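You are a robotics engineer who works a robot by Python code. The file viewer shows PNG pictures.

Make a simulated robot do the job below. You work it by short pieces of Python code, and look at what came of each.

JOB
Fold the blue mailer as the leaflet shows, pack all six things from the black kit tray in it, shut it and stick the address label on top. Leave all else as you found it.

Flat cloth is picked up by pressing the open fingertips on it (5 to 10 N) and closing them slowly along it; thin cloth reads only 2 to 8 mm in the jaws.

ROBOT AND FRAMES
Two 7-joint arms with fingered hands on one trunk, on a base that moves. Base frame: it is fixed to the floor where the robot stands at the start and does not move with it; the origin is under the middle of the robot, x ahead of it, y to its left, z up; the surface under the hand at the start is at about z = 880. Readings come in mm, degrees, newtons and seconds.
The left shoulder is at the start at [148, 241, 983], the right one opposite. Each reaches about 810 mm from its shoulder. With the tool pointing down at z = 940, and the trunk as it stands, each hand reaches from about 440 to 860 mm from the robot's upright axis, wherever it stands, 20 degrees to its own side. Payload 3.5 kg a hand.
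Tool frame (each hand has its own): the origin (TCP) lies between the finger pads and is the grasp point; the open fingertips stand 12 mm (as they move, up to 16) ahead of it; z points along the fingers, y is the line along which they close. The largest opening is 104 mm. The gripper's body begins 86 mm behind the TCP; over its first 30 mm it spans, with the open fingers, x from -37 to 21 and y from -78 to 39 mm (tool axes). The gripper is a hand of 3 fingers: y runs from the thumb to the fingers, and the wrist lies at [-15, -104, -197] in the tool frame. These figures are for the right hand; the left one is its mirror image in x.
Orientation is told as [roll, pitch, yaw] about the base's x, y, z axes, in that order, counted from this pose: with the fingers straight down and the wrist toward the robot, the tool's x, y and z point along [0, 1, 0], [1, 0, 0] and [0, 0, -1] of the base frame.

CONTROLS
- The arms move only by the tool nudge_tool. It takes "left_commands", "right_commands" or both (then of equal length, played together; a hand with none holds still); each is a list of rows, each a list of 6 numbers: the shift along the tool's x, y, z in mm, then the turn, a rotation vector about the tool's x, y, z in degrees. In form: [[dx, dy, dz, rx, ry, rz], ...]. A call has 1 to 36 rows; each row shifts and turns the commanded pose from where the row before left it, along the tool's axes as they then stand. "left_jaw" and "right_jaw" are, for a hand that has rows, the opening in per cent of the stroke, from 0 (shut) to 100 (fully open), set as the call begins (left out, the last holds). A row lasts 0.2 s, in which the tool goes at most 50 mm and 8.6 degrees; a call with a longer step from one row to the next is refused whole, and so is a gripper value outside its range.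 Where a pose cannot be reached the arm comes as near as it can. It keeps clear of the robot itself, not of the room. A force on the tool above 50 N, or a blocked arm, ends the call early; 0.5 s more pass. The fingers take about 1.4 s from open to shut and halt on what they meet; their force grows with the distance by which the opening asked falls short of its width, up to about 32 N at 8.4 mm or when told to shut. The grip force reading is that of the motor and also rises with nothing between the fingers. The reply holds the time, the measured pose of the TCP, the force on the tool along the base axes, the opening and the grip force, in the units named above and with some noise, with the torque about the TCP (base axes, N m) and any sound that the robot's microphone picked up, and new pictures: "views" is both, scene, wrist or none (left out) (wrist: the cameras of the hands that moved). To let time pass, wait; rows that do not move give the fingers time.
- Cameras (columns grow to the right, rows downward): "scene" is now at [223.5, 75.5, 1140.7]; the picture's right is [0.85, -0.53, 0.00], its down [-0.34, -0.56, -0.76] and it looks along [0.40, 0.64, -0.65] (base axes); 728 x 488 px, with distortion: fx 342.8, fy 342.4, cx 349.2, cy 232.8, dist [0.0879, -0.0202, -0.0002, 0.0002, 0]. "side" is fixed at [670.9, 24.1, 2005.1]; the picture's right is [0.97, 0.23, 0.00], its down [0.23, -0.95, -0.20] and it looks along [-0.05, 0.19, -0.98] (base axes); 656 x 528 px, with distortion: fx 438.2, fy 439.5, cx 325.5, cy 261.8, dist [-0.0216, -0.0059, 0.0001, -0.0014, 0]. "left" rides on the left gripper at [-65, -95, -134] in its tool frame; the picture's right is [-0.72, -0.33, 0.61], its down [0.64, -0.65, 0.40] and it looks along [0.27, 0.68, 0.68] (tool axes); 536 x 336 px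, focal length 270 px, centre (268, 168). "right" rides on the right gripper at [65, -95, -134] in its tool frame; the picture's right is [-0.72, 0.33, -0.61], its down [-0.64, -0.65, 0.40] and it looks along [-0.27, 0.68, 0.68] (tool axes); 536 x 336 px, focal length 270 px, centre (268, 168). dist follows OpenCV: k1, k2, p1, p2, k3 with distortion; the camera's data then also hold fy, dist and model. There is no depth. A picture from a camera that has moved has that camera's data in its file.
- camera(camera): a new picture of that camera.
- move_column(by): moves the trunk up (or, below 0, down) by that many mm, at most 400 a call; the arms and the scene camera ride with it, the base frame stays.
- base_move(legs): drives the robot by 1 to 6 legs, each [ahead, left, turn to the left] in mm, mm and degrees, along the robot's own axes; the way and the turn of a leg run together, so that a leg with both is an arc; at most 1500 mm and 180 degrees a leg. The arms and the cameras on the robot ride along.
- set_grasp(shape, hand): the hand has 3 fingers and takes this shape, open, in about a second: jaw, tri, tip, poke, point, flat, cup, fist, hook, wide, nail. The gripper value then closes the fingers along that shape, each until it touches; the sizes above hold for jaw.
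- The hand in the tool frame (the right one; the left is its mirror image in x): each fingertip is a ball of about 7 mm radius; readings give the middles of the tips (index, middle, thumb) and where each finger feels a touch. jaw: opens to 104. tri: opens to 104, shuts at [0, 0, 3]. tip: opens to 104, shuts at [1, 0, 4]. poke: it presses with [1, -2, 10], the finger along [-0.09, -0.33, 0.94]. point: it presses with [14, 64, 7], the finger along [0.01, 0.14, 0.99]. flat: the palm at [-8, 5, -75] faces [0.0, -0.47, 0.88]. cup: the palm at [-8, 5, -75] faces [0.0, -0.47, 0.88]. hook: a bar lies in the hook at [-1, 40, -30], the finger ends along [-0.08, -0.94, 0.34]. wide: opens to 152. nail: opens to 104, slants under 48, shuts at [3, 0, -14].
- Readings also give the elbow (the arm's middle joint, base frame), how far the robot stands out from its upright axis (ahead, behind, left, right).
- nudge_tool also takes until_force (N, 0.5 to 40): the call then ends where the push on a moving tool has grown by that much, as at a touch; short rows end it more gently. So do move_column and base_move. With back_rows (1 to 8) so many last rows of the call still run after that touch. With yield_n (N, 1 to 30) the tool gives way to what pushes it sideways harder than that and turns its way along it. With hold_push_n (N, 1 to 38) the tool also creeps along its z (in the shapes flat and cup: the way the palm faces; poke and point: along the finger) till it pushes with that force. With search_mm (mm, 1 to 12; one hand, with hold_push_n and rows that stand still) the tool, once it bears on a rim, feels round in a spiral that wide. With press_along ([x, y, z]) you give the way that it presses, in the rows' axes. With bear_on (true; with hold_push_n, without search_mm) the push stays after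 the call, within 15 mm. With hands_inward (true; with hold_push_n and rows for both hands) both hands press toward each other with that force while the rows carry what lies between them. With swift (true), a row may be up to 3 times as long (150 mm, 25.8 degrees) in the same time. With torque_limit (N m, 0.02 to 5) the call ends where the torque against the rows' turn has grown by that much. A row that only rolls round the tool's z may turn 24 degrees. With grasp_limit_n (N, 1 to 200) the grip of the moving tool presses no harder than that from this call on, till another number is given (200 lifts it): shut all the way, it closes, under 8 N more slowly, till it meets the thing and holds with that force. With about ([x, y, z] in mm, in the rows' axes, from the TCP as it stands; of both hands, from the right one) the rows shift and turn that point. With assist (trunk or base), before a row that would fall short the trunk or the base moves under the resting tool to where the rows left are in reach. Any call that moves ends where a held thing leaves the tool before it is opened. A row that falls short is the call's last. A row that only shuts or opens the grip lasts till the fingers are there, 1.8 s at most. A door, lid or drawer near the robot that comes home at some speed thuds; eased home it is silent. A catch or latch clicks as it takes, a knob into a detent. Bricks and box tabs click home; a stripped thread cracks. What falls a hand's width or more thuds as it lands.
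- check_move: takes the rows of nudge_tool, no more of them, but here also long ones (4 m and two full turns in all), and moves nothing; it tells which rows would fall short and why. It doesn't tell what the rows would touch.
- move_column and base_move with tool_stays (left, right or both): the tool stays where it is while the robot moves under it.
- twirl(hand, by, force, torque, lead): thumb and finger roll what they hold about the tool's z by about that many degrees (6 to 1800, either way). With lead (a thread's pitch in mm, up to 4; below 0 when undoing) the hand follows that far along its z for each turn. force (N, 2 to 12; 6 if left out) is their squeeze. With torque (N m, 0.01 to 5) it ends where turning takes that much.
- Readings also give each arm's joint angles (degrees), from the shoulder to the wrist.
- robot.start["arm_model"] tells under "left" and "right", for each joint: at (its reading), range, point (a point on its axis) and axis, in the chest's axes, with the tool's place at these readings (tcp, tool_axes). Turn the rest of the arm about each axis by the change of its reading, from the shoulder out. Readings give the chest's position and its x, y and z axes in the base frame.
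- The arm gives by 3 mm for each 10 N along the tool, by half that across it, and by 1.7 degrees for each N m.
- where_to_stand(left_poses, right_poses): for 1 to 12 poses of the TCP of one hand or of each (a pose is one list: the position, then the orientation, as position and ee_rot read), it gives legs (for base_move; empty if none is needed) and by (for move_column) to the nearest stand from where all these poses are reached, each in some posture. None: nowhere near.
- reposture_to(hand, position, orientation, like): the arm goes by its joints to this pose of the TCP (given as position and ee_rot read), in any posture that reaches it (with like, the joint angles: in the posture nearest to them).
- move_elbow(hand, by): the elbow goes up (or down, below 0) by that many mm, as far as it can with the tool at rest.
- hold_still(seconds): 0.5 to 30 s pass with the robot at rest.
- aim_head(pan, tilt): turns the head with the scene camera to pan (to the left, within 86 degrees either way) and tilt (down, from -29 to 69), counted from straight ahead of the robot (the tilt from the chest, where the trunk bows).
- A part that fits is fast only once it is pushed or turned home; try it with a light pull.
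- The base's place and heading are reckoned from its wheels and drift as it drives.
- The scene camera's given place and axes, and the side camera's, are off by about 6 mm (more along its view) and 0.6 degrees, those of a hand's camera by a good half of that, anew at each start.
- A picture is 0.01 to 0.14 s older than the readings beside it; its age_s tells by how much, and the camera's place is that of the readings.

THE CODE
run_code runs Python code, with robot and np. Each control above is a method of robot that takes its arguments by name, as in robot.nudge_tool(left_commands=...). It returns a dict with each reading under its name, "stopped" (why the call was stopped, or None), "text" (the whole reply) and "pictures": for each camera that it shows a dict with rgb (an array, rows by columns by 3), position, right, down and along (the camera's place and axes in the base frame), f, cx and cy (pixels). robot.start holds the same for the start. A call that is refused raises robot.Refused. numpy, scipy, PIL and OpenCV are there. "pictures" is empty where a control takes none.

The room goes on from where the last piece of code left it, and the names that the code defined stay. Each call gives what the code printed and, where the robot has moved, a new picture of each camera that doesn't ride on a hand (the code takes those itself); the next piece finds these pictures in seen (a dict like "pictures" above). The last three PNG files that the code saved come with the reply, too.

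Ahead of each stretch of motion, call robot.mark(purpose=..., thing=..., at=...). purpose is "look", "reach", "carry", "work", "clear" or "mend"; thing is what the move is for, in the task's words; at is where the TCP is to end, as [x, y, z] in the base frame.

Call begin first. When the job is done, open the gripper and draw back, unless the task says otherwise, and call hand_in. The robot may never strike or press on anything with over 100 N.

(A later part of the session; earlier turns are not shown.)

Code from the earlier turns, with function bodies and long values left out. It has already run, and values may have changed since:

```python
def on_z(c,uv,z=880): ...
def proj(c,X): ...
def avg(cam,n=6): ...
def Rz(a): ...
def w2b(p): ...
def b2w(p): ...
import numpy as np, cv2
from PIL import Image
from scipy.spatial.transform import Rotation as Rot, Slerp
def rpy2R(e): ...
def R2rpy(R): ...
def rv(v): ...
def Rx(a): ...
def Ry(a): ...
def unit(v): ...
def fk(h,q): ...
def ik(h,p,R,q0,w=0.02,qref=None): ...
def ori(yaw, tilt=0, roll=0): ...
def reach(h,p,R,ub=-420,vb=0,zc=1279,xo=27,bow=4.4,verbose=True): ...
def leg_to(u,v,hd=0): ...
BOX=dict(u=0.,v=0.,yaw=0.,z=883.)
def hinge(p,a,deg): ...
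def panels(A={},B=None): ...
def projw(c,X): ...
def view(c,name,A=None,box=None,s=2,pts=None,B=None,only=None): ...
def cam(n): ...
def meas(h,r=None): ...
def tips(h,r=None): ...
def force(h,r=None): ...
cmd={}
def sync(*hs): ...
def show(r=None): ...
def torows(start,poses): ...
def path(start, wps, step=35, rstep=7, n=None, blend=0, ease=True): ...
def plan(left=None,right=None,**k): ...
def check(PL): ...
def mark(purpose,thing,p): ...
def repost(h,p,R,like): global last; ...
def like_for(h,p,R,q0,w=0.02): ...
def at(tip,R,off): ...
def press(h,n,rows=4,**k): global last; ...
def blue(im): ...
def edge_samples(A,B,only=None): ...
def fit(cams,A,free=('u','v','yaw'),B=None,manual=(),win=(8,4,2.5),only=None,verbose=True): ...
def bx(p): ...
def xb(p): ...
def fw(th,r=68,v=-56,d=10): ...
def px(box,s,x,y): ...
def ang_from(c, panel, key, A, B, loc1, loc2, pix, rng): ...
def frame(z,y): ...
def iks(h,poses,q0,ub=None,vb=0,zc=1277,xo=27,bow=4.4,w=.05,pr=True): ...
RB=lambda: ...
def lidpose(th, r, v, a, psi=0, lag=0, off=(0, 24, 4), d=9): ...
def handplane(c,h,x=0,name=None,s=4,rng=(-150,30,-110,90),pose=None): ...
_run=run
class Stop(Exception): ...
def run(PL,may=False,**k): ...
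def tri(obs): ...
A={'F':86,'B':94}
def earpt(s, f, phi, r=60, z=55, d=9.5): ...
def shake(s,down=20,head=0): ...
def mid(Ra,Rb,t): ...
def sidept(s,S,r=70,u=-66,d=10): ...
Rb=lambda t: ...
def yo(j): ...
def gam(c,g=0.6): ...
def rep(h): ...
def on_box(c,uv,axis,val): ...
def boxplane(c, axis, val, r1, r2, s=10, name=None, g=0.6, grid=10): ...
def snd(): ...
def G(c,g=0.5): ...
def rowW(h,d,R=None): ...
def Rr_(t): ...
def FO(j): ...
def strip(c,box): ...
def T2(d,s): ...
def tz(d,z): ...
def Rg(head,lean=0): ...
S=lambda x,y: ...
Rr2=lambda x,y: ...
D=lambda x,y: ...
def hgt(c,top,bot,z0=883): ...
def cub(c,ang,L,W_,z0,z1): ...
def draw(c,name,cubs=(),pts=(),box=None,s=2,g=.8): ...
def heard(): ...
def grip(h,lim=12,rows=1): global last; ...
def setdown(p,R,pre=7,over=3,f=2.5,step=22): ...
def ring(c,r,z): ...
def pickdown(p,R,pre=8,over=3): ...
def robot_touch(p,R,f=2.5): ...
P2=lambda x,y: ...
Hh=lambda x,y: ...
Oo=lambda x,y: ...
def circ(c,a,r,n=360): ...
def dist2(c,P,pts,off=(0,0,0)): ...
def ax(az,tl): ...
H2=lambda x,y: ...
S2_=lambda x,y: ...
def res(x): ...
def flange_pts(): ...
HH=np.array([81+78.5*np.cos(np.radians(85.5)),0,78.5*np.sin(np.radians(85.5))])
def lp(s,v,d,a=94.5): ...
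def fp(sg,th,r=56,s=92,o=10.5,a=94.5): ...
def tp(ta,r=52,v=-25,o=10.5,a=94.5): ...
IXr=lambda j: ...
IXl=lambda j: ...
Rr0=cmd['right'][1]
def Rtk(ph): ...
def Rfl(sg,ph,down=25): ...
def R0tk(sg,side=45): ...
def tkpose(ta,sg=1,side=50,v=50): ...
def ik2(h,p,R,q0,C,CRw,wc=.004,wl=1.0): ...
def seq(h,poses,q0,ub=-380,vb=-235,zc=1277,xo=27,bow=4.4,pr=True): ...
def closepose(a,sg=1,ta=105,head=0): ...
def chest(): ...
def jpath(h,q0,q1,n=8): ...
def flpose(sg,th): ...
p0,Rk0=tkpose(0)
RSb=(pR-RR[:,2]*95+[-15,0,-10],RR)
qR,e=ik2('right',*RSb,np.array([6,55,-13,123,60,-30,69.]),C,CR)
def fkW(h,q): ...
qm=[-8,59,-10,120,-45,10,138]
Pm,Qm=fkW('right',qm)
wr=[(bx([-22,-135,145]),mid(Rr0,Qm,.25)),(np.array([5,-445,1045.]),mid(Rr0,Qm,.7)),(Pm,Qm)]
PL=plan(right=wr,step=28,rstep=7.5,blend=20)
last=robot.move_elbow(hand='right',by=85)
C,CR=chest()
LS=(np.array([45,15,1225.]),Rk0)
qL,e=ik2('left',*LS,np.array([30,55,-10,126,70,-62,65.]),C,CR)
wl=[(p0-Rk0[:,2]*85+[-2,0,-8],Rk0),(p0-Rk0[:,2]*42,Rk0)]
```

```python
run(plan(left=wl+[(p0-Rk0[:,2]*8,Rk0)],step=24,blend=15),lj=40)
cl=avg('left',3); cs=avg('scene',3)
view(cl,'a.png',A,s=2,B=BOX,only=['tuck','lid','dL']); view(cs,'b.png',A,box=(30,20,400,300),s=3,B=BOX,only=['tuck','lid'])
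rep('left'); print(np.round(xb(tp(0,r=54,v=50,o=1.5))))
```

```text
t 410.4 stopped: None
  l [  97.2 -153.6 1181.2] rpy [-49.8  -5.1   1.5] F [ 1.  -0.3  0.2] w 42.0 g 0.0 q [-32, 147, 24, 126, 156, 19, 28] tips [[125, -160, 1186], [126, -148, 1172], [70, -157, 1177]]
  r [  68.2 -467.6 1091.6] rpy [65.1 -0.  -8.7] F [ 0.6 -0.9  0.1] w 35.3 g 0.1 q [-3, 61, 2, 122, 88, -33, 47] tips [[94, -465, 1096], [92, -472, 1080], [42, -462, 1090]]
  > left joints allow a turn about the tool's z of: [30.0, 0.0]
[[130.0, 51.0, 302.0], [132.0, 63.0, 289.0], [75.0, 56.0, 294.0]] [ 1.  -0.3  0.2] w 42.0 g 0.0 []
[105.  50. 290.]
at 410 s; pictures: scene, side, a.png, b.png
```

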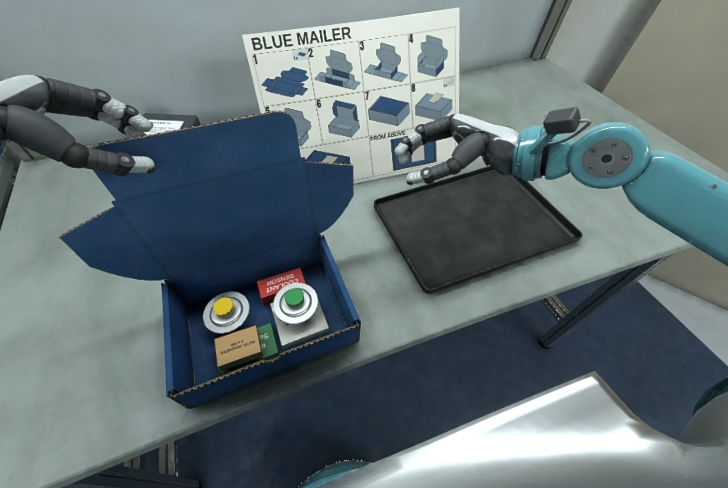

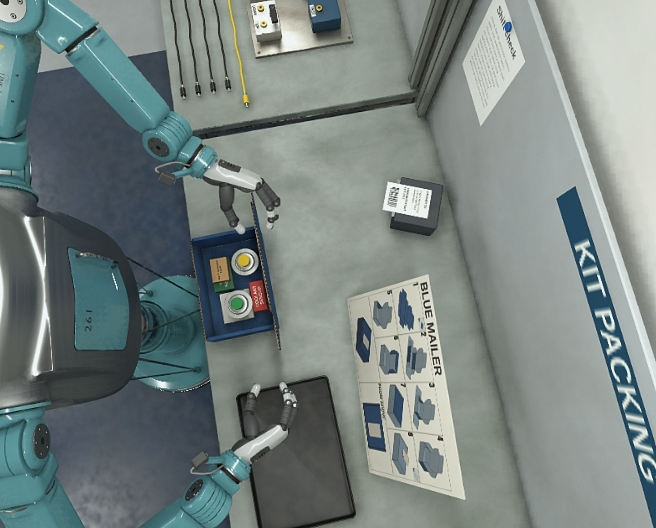

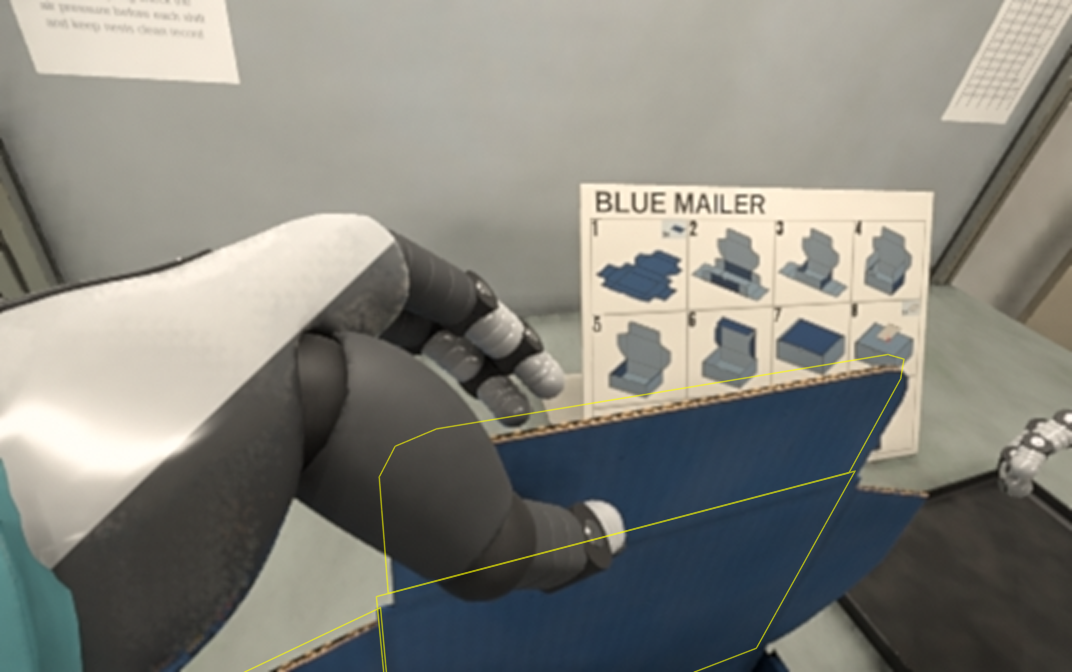

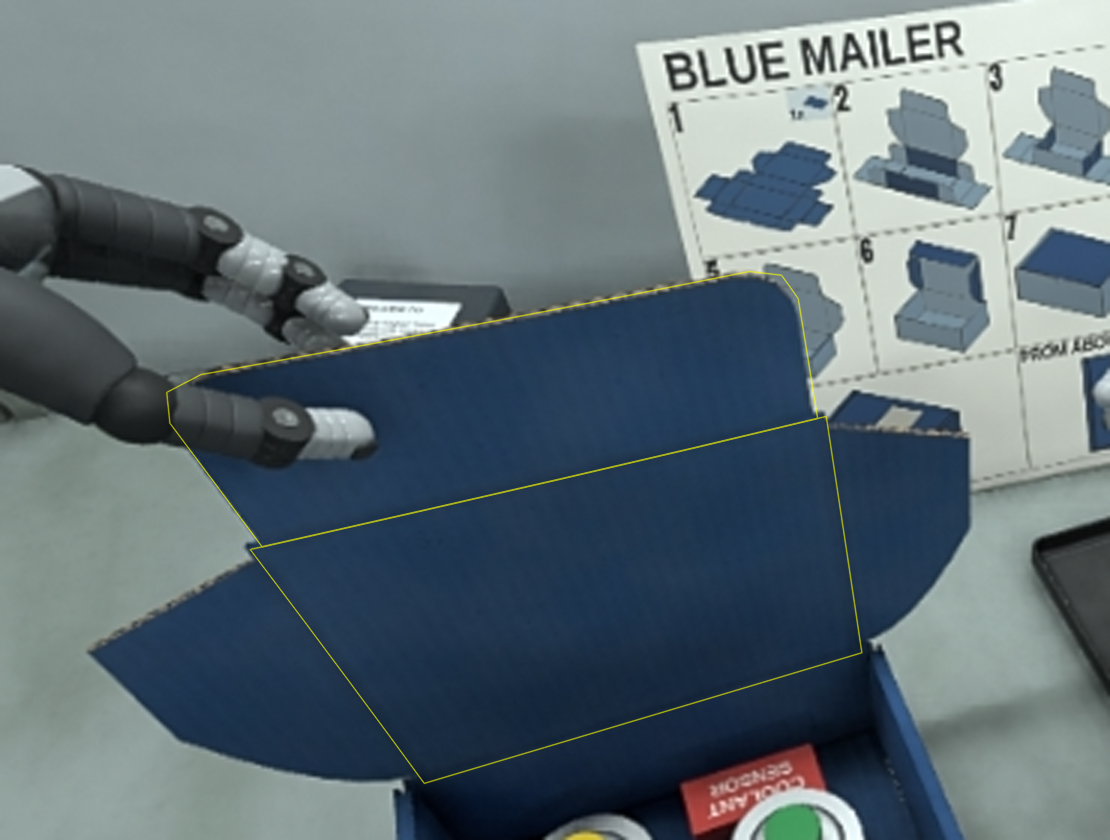

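```python
sync('left'); print(b2w(last['left_elbow']))
HH[2]-=2.5; HH[0]+=1.5
TS=(0,10,22,36,50,65,80,95,110)
check(plan(left=[tkpose(t) for t in TS],step=14,rstep=7,blend=3))
```

```text
[-162.54124768  161.60628949 1467.5       ]
check(14 rows): left hand would fall short: row 10, 11, 12, 13, 14 (row 10: joint 1, 2 at its end (1 is at the shoulder); short by 4.0 mm and 2.0 degrees; another posture of the arm reaches the last pose; with assist the robot looks for a place from which the rows are in reach)
at 410 s; pictures: scene, side
```

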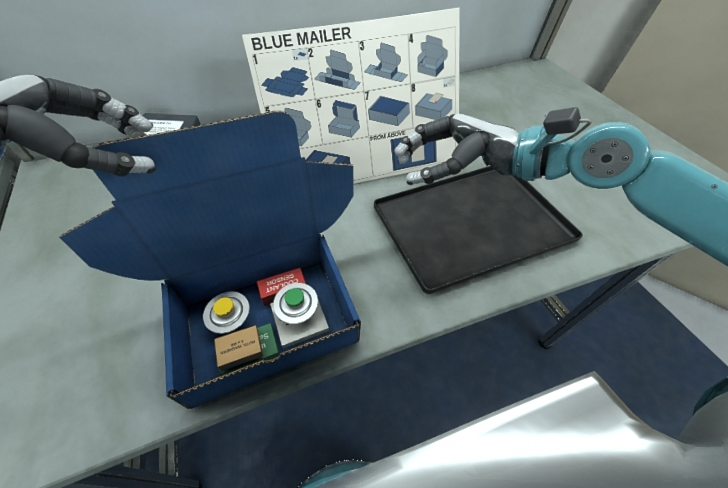

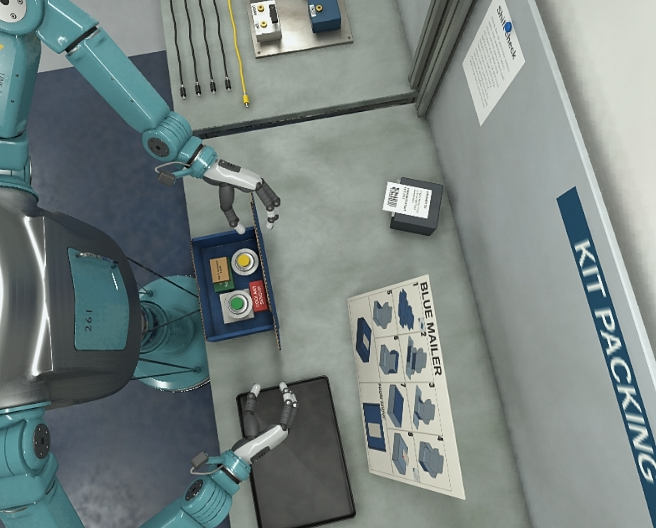

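```python
last=robot.move_elbow(hand='left',by=-330); show(); print(b2w(last['left_elbow'])); sync('left')
check(plan(left=[tkpose(t) for t in TS],step=14,rstep=7,blend=3))
```

```text
t 411.1 stopped: None
  l [  97.3 -153.1 1181.5] rpy [-49.8  -5.1   1.5] F [0.5 0.6 0. ] w 42.0 g 0.1 q [-32, 145, 26, 126, 162, 18, 22] tips [[125, -160, 1186], [126, -148, 1173], [70, -156, 1178]]
  r [  68.5 -467.5 1091.9] rpy [65.1 -0.  -8.7] F [-0.  -0.3 -0.1] w 35.3 g 0.1 q [-3, 61, 3, 122, 88, -33, 48] tips [[95, -465, 1096], [93, -472, 1080], [42, -462, 1091]]
  > left hand out of reach, approached as far as the arm can: row 1
[-164.80735187  169.36288486 1459.7       ]
check(14 rows): left hand would fall short: row 10, 11, 12, 13, 14 (row 10: joint 1, 2 at its end (1 is at the shoulder); short by 4.0 mm and 2.0 degrees; another posture of the arm reaches the last pose; with assist the robot looks for a place from which the rows are in reach)
at 411 s; pictures: scene, side
```

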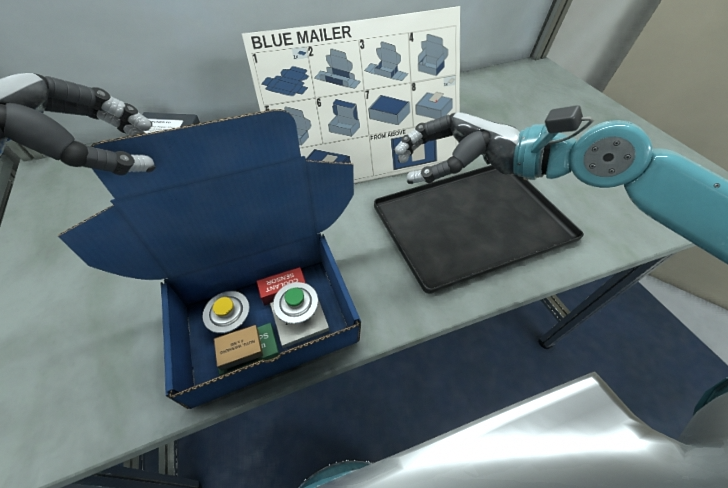

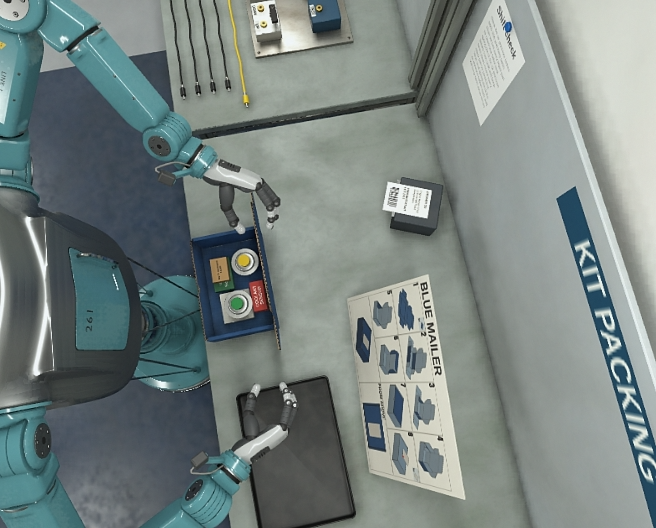

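```python
def Rtl(ph,side=50): return RB()@Ry(-ph)@RB().T@R0tk(1,side)
def tkpose(ta):
    R=Rtl(10+ta*0.6); return (tp(ta,r=54,v=50,o=1.5)-R[:,2]*3.5-R[:,0]*1.5,R)
def tkpush(ta,ph,j=34): return at(tp(ta,r=52,v=50,o=10.5),Rtl(ph),np.array([2.,yo(j),4]))
T1=[tkpose(t) for t in (0,10,22,36,51,66)]; T2=[tkpush(80,48),tkpush(95,44),tkpush(110,42)]
check(plan(left=T1+T2+[tkpush(75,40),tkpush(50,36)],step=14,rstep=7,blend=3))
```

```text
check(17 rows): every row is in reach
at 411 s; pictures: scene, side
```

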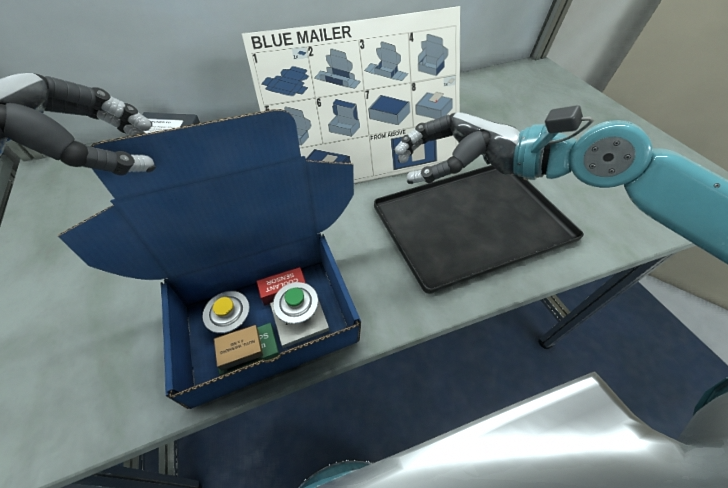

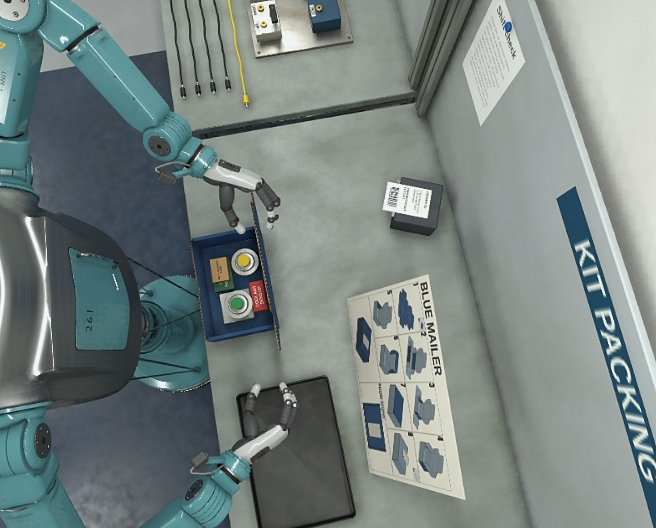

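```python
mark('work','tuck flap',T2[-1][0])
run(plan(left=[T1[0]],n=3,ease=False),lj=0,quiet=True,grasp_limit_n=9)
rep('left')
if last['left_grasp_force']<6: grip('left',9)
run(plan(left=T1[1:],step=10,rstep=6,blend=2),quiet=True); rep('left'); print(last['left_joint angles'],last['left_moment'])
cs=avg('scene',3); cd=avg('side',3); cr=cam('right')
A2,B2=fit([cs,cd],dict(A,tuck=60),free=('u','v','yaw','lid','tuck'),B=BOX,win=(14,8,4,2.5))
view(cs,'b.png',A2,box=(30,20,400,420),s=3,B=B2); view(cr,'a.png',A2,s=2,B=B2,only=['tuck','lid','dR'])
```

```text
[[123.0, 43.0, 295.0], [120.0, 55.0, 281.0], [86.0, 48.0, 287.0]] [-0.2  1.3 -0.4] w 21.7 g 0.1 []
grip [ 100.1 -161.6 1174.2] [-0.4  0.2  0.4] w 1.5 g 8.8 [[-5.5, -1.0, 3.5], [10.3, -3.4, 2.6], [0.3, -5.0, 2.7]] []
[[55.0, 43.0, 277.0], [60.0, 55.0, 264.0], [44.0, 48.0, 266.0]] [-3.5  1.6 14.5] w 0.0 g 9.2 ['left_touch: [[-6.7, 3.2, 3.7], [9.7, -1.7, 2.3], [-1.5, -1.8, 3.1]]']
[-61.9, 138.0, 29.9, 140.3, 132.4, 71.9, -11.7] [-0.01, 0.09, -0.07]
fit {'u': -2.1, 'v': -214.1, 'yaw': 1.8, 'lid': -0.9, 'tuck': 80.1} n [134, 231] med 0.86
at 416 s; pictures: scene, side, b.png, a.png
```

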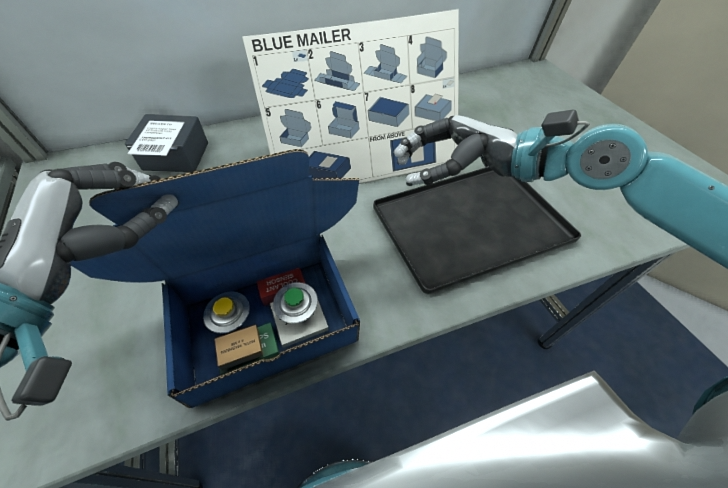

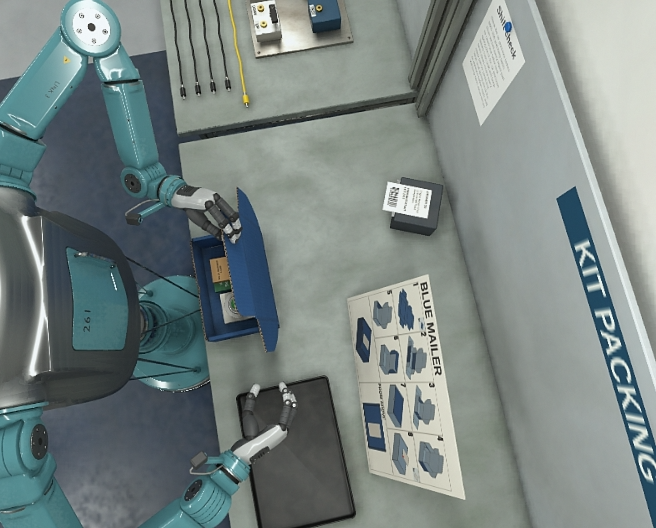

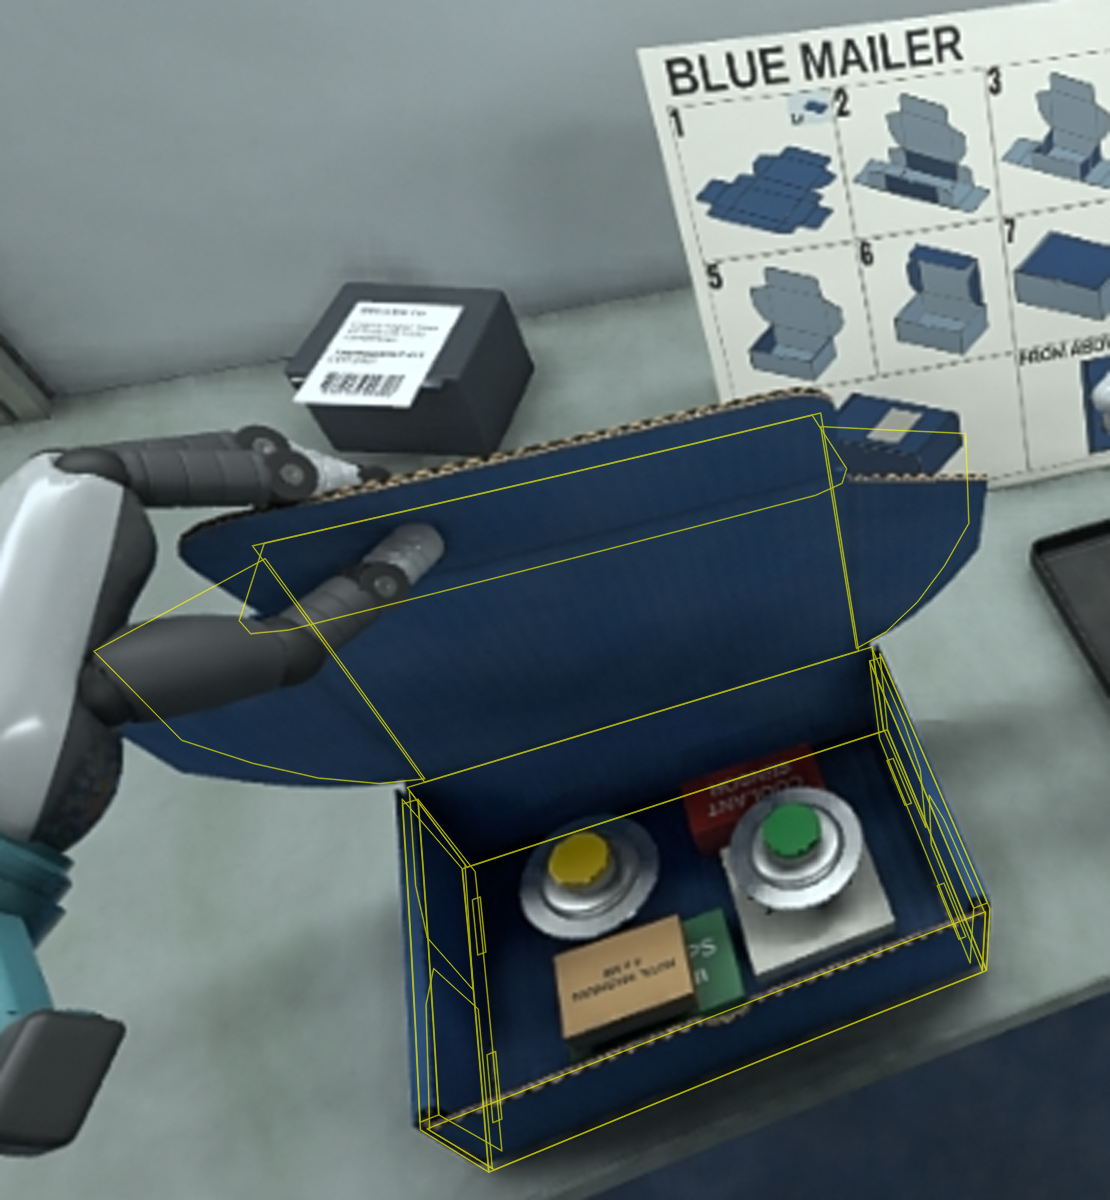

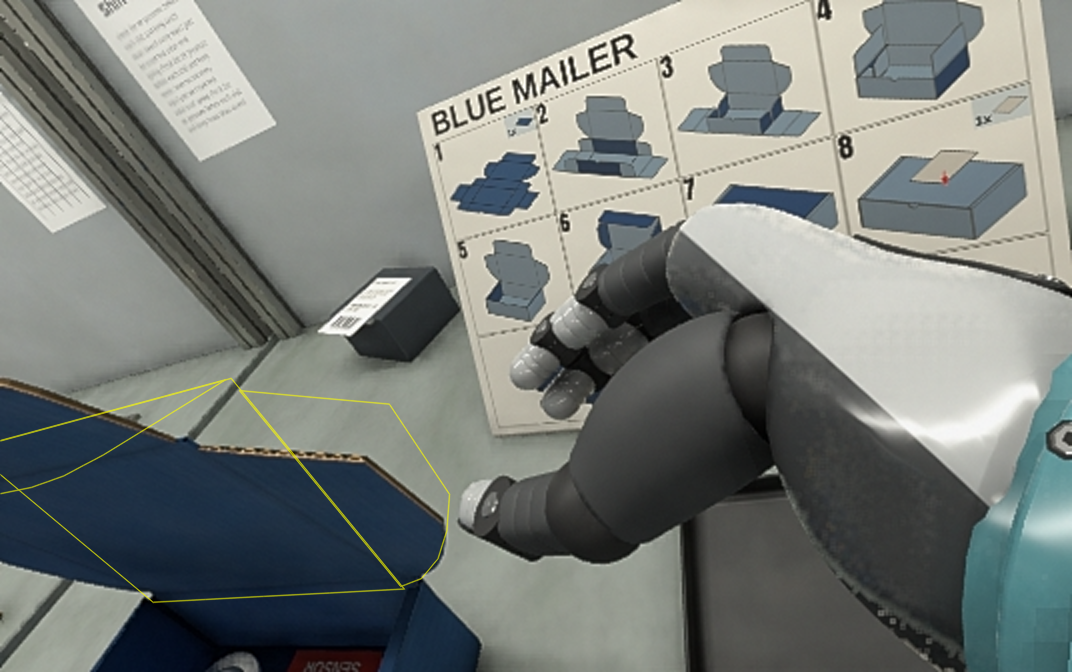

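```python
best=None
for l0,t0 in ((10,15),(14,8),(8,25)):
    A2,B2=fit([cs,cd,cr],dict(A,lid=l0,tuck=t0),free=('lid','tuck'),B=dict(BOX,u=-2.5),win=(10,6,4,2.5))
A2,B2=fit([cs,cd],dict(A,lid=12,tuck=15),free=('u','v','yaw','lid','tuck'),B=BOX,win=(10,6,4,2.5))
view(cs,'b.png',A2,box=(30,120,400,420),s=3,B=B2); view(cr,'a.png',A2,s=2,B=B2,only=['tuck','lid','dR'])
```

```text
fit {'lid': 13.2, 'tuck': 13.8} n [159, 201, 28] med 0.91
fit {'lid': 13.2, 'tuck': 14.0} n [160, 200, 28] med 0.91
fit {'lid': 13.2, 'tuck': 14.0} n [160, 200, 28] med 0.91
fit {'u': -1.4, 'v': -213.9, 'yaw': 1.6, 'lid': 13.6, 'tuck': 12.1} n [163, 212] med 0.79
at 416 s; pictures: b.png, a.png
```

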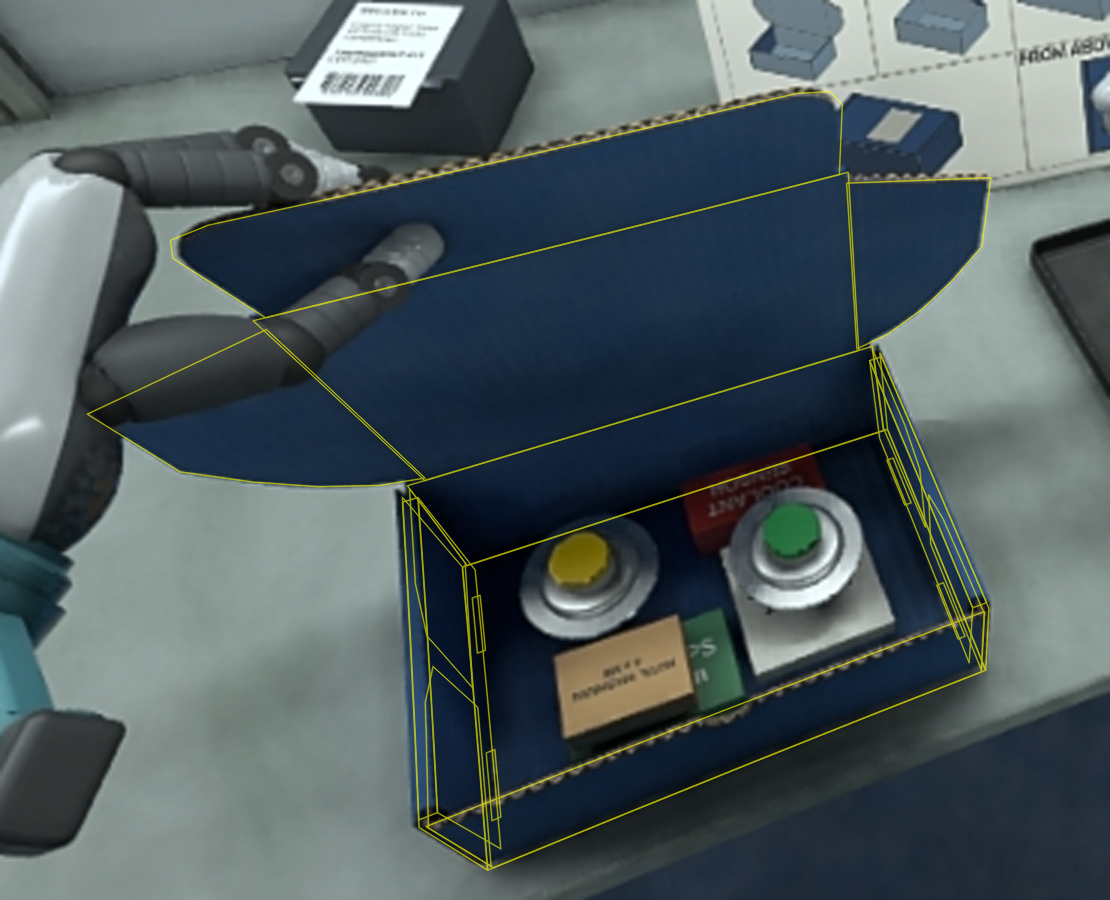

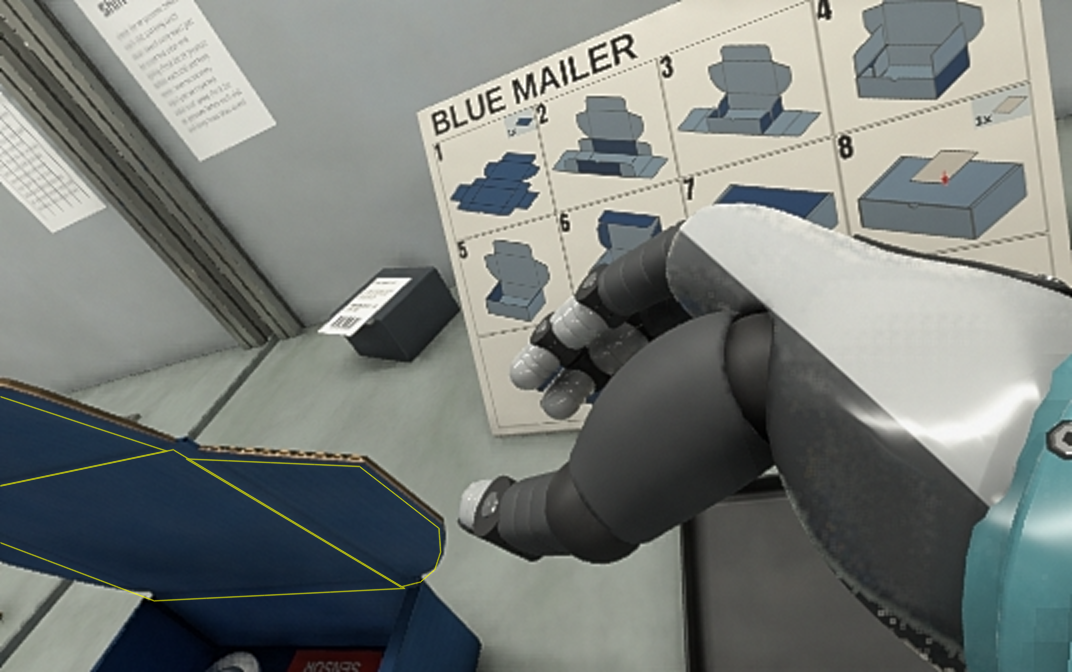

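```python
R=cmd['left'][1]
def tk2(ta,sag,r=38,ph=50):
    t=np.radians(ta); R=Rtl(ph); return (lp(158.5+r*np.cos(t)-sag,50,r*np.sin(t)-1.5)-R[:,2]*3.5-R[:,0]*1.5,R)
last=robot.nudge_tool(left_commands=[[0]*6]*2,left_jaw=0,grasp_limit_n=200); rep('left')
W2=[tk2(32,8),tk2(48,6),tk2(66,4.5)]
PL=plan(left=W2,step=6,rstep=6,blend=3)
mark('mend','tuck flap',W2[-1][0])
assert check(PL); run(PL,quiet=True); rep('left'); print(last['left_joint angles'],last['left_moment'])
cs=avg('scene',3); cd=avg('side',3); cr=cam('right')
for l0,t0 in ((0,62),(6,35)):
    A2,B2=fit([cs,cd],dict(A,lid=l0,tuck=t0),free=('u','v','yaw','lid','tuck'),B=BOX,win=(10,6,4,2.5))
    if l0==0: view(cs,'b.png',A2,box=(30,100,400,420),s=3,B=B2); view(cr,'a.png',A2,s=2,B=B2,only=['tuck','lid','dR'])
```

```text
[[53.0, 43.0, 276.0], [59.0, 56.0, 265.0], [45.0, 48.0, 267.0]] [-2.5 -0.4 12. ] w 0.0 g 32.0 ['left_touch: [[-6.8, 2.3, 4.1], [9.5, -2.1, 2.3], [-1.2, -1.9, 3.6]]']
check(10 rows): every row is in reach
[[69.0, 43.0, 273.0], [76.0, 55.0, 261.0], [59.0, 47.0, 266.0]] [-3.3  2.6 28. ] w 0.0 g 31.7 ['left_touch: [[-7.6, 5.2, 4.5], [9.8, 1.2, 2.8], [-4.6, 1.7, 1.0]]']
[-64.0, 138.7, 30.5, 136.3, 130.1, 71.6, -9.8] [0.04, -0.12, -0.07]
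fit {'u': -1.9, 'v': -215.2, 'yaw': 1.6, 'lid': -0.9, 'tuck': 59.4} n [133, 244] med 0.6
fit {'u': -1.9, 'v': -215.1, 'yaw': 1.6, 'lid': -0.9, 'tuck': 59.4} n [133, 243] med 0.6
at 418 s; pictures: scene, side, b.png, a.png
```

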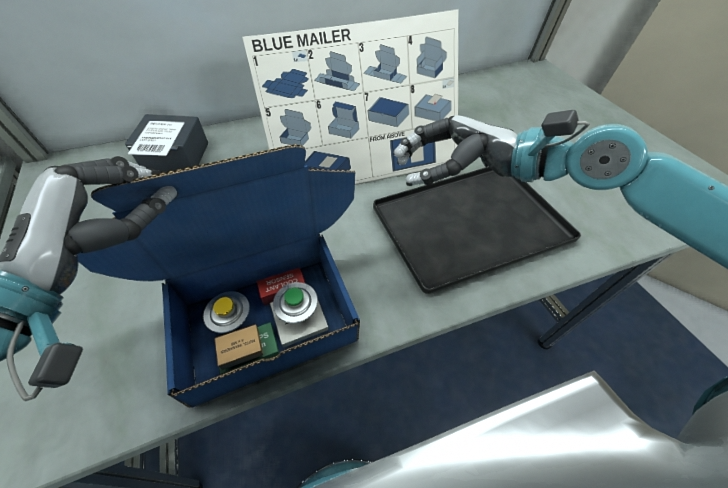

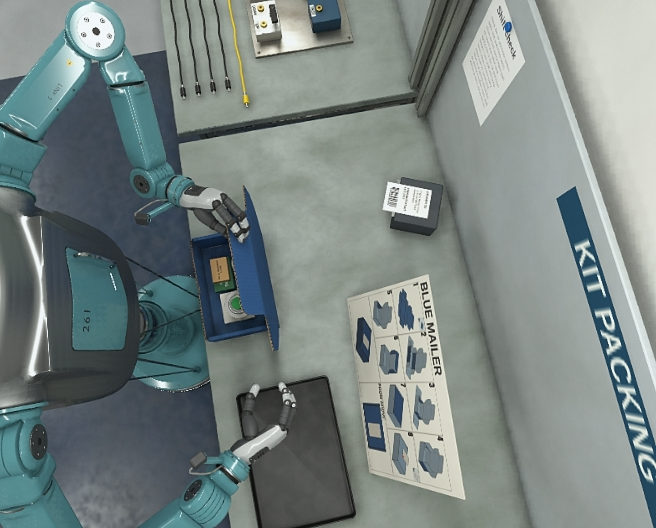

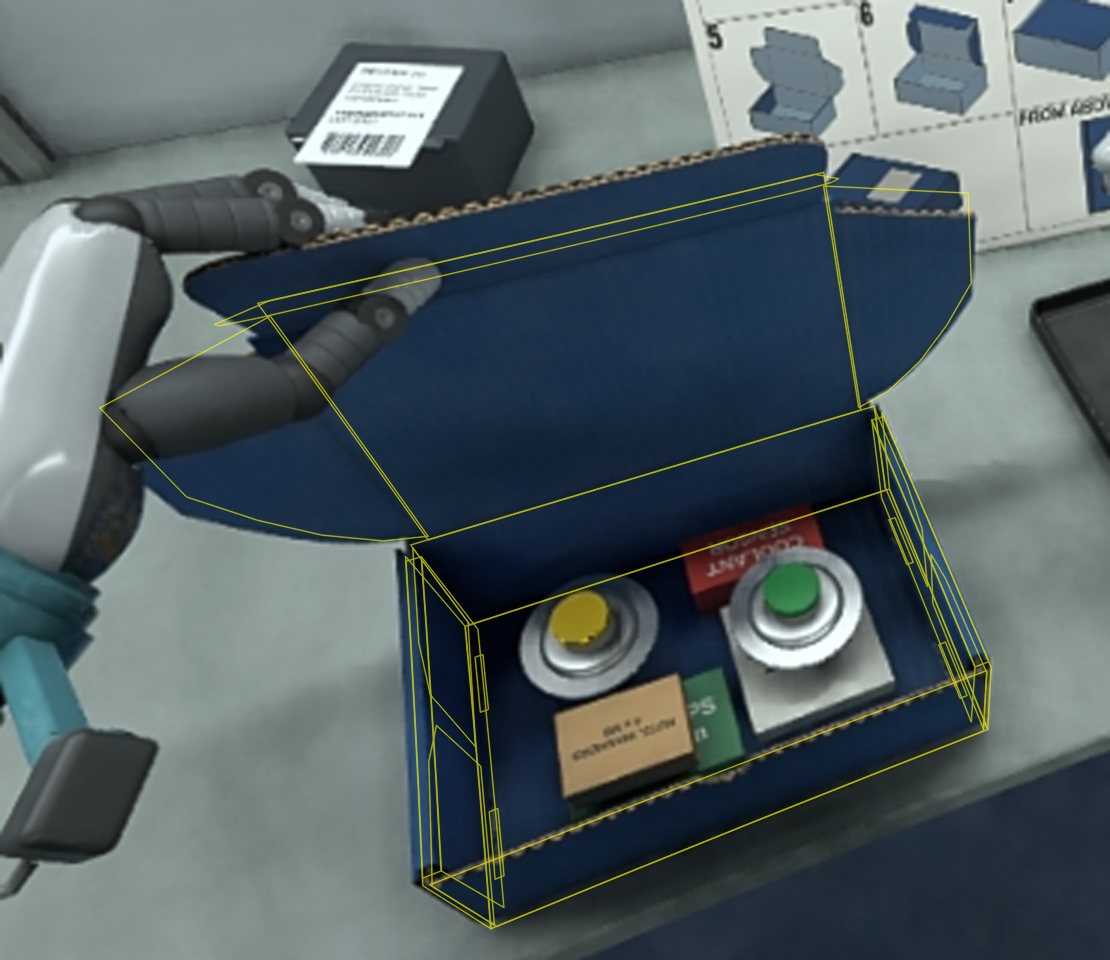

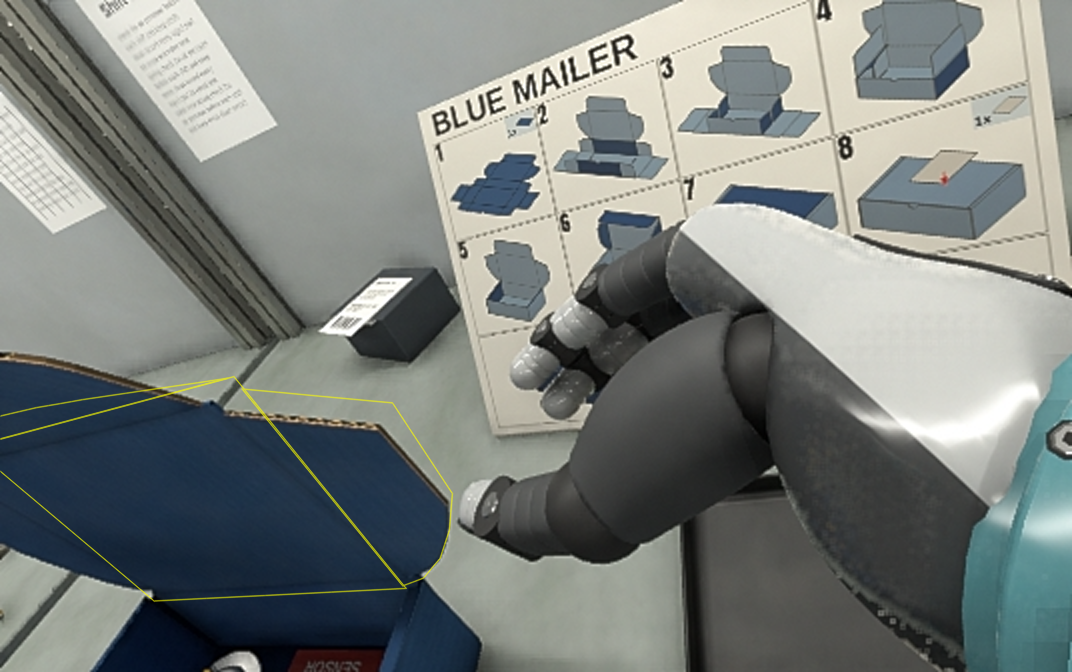

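```python
for l0,t0 in ((6,24),(7,18)):
    A2,B2=fit([cs,cd],dict(A,lid=l0,tuck=t0),free=('lid','tuck'),B=dict(BOX,u=-2),win=(5,3,2.5))
view(cs,'b.png',A2,box=(30,100,400,420),s=3,B=B2); view(cr,'a.png',A2,s=2,B=B2,only=['tuck','lid','dR'])
print(np.round(xb(meas('left')[0]),1),np.round(xb(cmd['left'][0]),1),last['left_fingertips'])
```

```text
fit {'lid': 6.9, 'tuck': 25.6} n [155, 206] med 0.79
fit {'lid': 6.8, 'tuck': 26.1} n [158, 206] med 0.79
[ 64.3  51.4 264.8] [ 64.3  51.4 264.8] [[-7.3, 8.9, 5.1], [11.4, 5.0, 4.3], [-6.6, -2.5, 0.0]]
at 418 s; pictures: b.png, a.png
```

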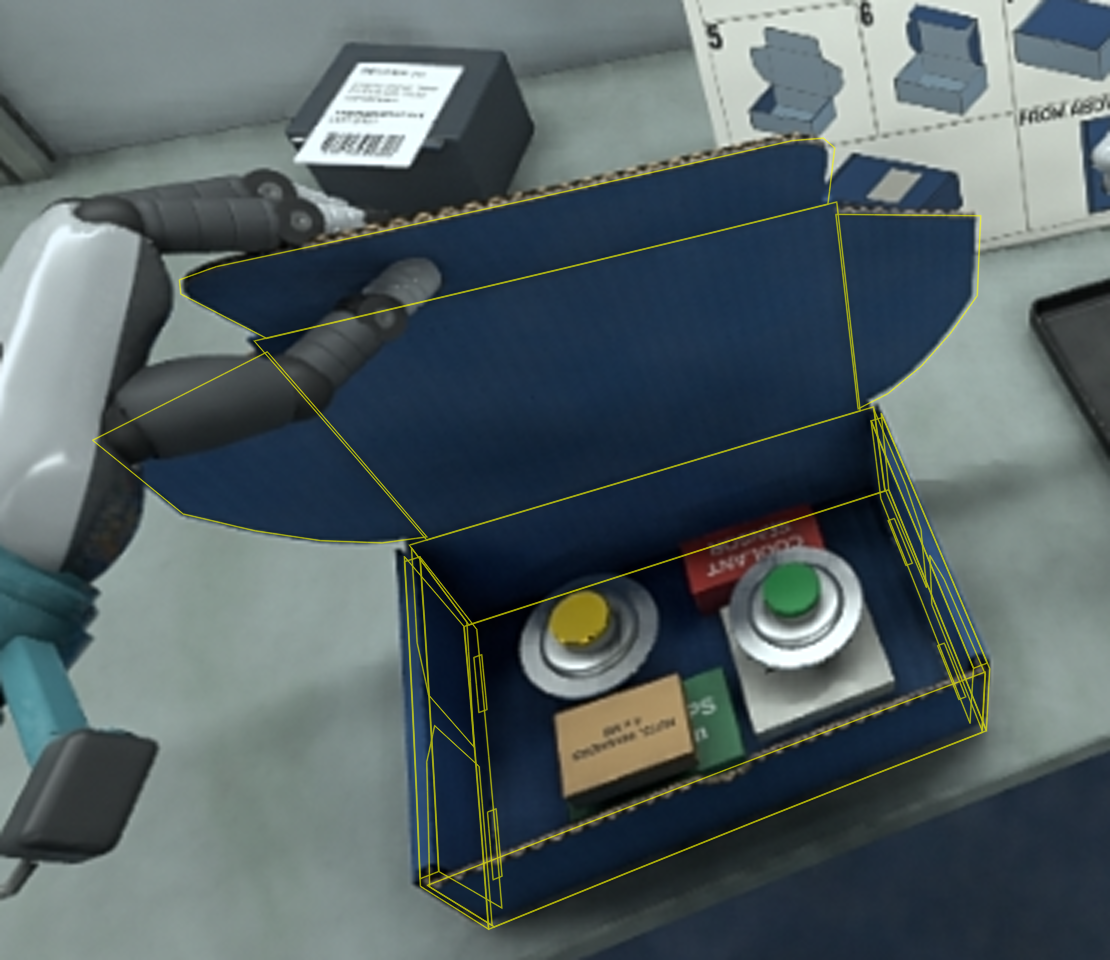

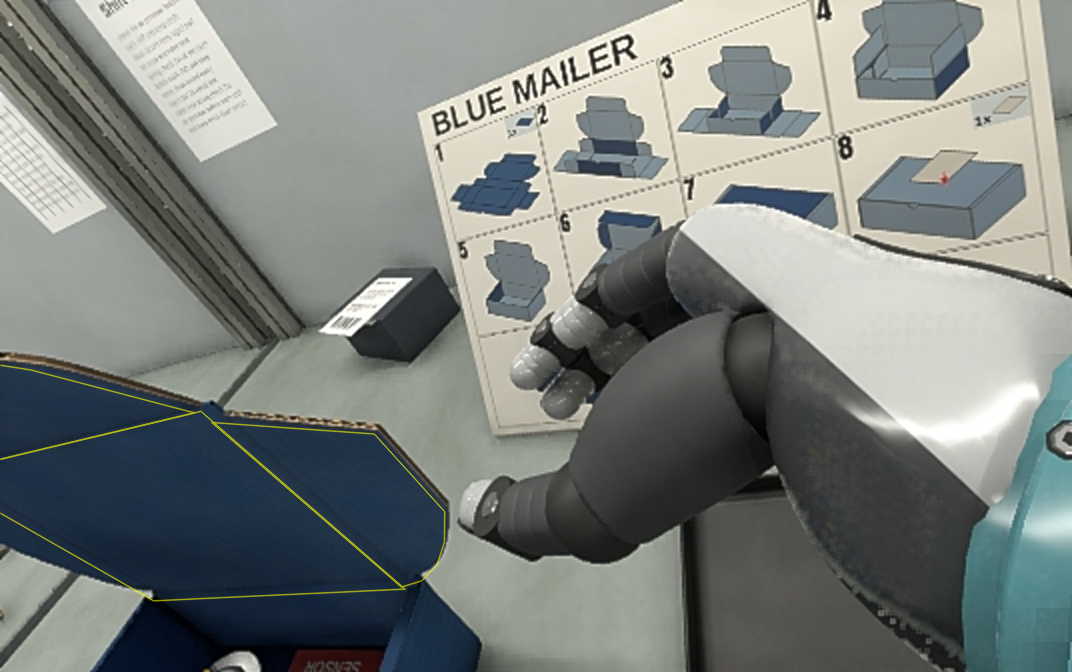

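```python
print(last['text'][:900])
pm,Rm=meas('left'); print(np.round(xb(W2[-1][0]),1),np.round(xb(pm),1),np.round(np.degrees(Rot.from_matrix(Rm@W2[-1][1].T).as_rotvec()),1))
import dis; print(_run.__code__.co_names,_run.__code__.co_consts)
```

```text
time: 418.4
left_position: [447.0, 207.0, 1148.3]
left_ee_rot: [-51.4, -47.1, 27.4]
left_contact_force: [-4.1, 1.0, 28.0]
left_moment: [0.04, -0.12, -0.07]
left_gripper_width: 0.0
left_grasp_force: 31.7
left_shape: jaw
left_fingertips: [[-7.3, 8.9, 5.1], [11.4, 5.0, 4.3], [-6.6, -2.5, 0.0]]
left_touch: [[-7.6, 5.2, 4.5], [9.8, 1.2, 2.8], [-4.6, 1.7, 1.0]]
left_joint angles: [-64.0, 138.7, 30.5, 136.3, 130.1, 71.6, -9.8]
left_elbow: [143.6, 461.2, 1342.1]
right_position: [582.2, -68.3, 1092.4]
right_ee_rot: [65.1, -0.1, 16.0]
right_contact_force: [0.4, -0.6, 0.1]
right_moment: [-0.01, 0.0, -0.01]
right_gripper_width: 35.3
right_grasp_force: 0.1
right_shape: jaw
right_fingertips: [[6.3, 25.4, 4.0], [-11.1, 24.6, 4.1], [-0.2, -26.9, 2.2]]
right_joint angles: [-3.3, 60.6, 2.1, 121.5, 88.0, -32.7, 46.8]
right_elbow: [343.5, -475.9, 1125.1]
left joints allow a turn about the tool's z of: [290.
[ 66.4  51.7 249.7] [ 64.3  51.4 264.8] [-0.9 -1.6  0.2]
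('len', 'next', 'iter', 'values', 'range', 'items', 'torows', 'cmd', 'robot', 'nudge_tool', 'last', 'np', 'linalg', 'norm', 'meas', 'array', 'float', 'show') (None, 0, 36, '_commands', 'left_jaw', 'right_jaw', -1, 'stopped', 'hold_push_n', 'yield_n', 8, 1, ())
at 418 s; pictures: none, as the robot has not moved
```

```python
import inspect
cs=avg('scene',4); cd=avg('side',4); cl=avg('left',3); cr=avg('right',3)
def sv(c,name,box=None,s=2,g=.8):
    box=box or (0,0,c['rgb'].shape[1],c['rgb'].shape[0])
    im=Image.fromarray(G(c,g)).crop(box); im.resize((int(im.width*s),int(im.height*s)),Image.LANCZOS).save(name)
sv(cs,'a.png',s=2); sv(cd,'b.png',s=2); 
Image.fromarray(np.vstack([G(cl,.8),G(cr,.8)])).resize((804,1008)).save('c.png')
print(last['text'])
print(R0tk(1,50).round(2), Rtl(50).round(2))
```

```text
time: 418.4
left_position: [447.0, 207.0, 1148.3]
left_ee_rot: [-51.4, -47.1, 27.4]
left_contact_force: [-4.1, 1.0, 28.0]
left_moment: [0.04, -0.12, -0.07]
left_gripper_width: 0.0
left_grasp_force: 31.7
left_shape: jaw
left_fingertips: [[-7.3, 8.9, 5.1], [11.4, 5.0, 4.3], [-6.6, -2.5, 0.0]]
left_touch: [[-7.6, 5.2, 4.5], [9.8, 1.2, 2.8], [-4.6, 1.7, 1.0]]
left_joint angles: [-64.0, 138.7, 30.5, 136.3, 130.1, 71.6, -9.8]
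left_elbow: [143.6, 461.2, 1342.1]
right_position: [582.2, -68.3, 1092.4]
right_ee_rot: [65.1, -0.1, 16.0]
right_contact_force: [0.4, -0.6, 0.1]
right_moment: [-0.01, 0.0, -0.01]
right_gripper_width: 35.3
right_grasp_force: 0.1
right_shape: jaw
right_fingertips: [[6.3, 25.4, 4.0], [-11.1, 24.6, 4.1], [-0.2, -26.9, 2.2]]
right_joint angles: [-3.3, 60.6, 2.1, 121.5, 88.0, -32.7, 46.8]
right_elbow: [343.5, -475.9, 1125.1]
left joints allow a turn about the tool's z of: [290.0, -30.0]
trunk travel left (down, up): [-374.0, 380.0]
robot x, y, heading: [78.4, -45.9, 25.0]
stands out: [503.0, 240.0, 503.0, 580.0]
chest position: [100.5, -33.3, 1280.1]
chest axes: [[0.9028, 0.4236, -0.0748], [-0.4248, 0.9053, 0.0], [0.0677, 0.0318, 0.9972]]
head pan, tilt: [-20.0, 52.0]
[[-0.08  1.   -0.03]
 [ 0.64  0.03 -0.77]
 [-0.76 -0.08 -0.64]] [[ 0.53  0.7   0.48]
 [ 0.66  0.02 -0.75]
 [-0.54  0.71 -0.45]]
at 418 s; pictures: a.png, b.png, c.png
```

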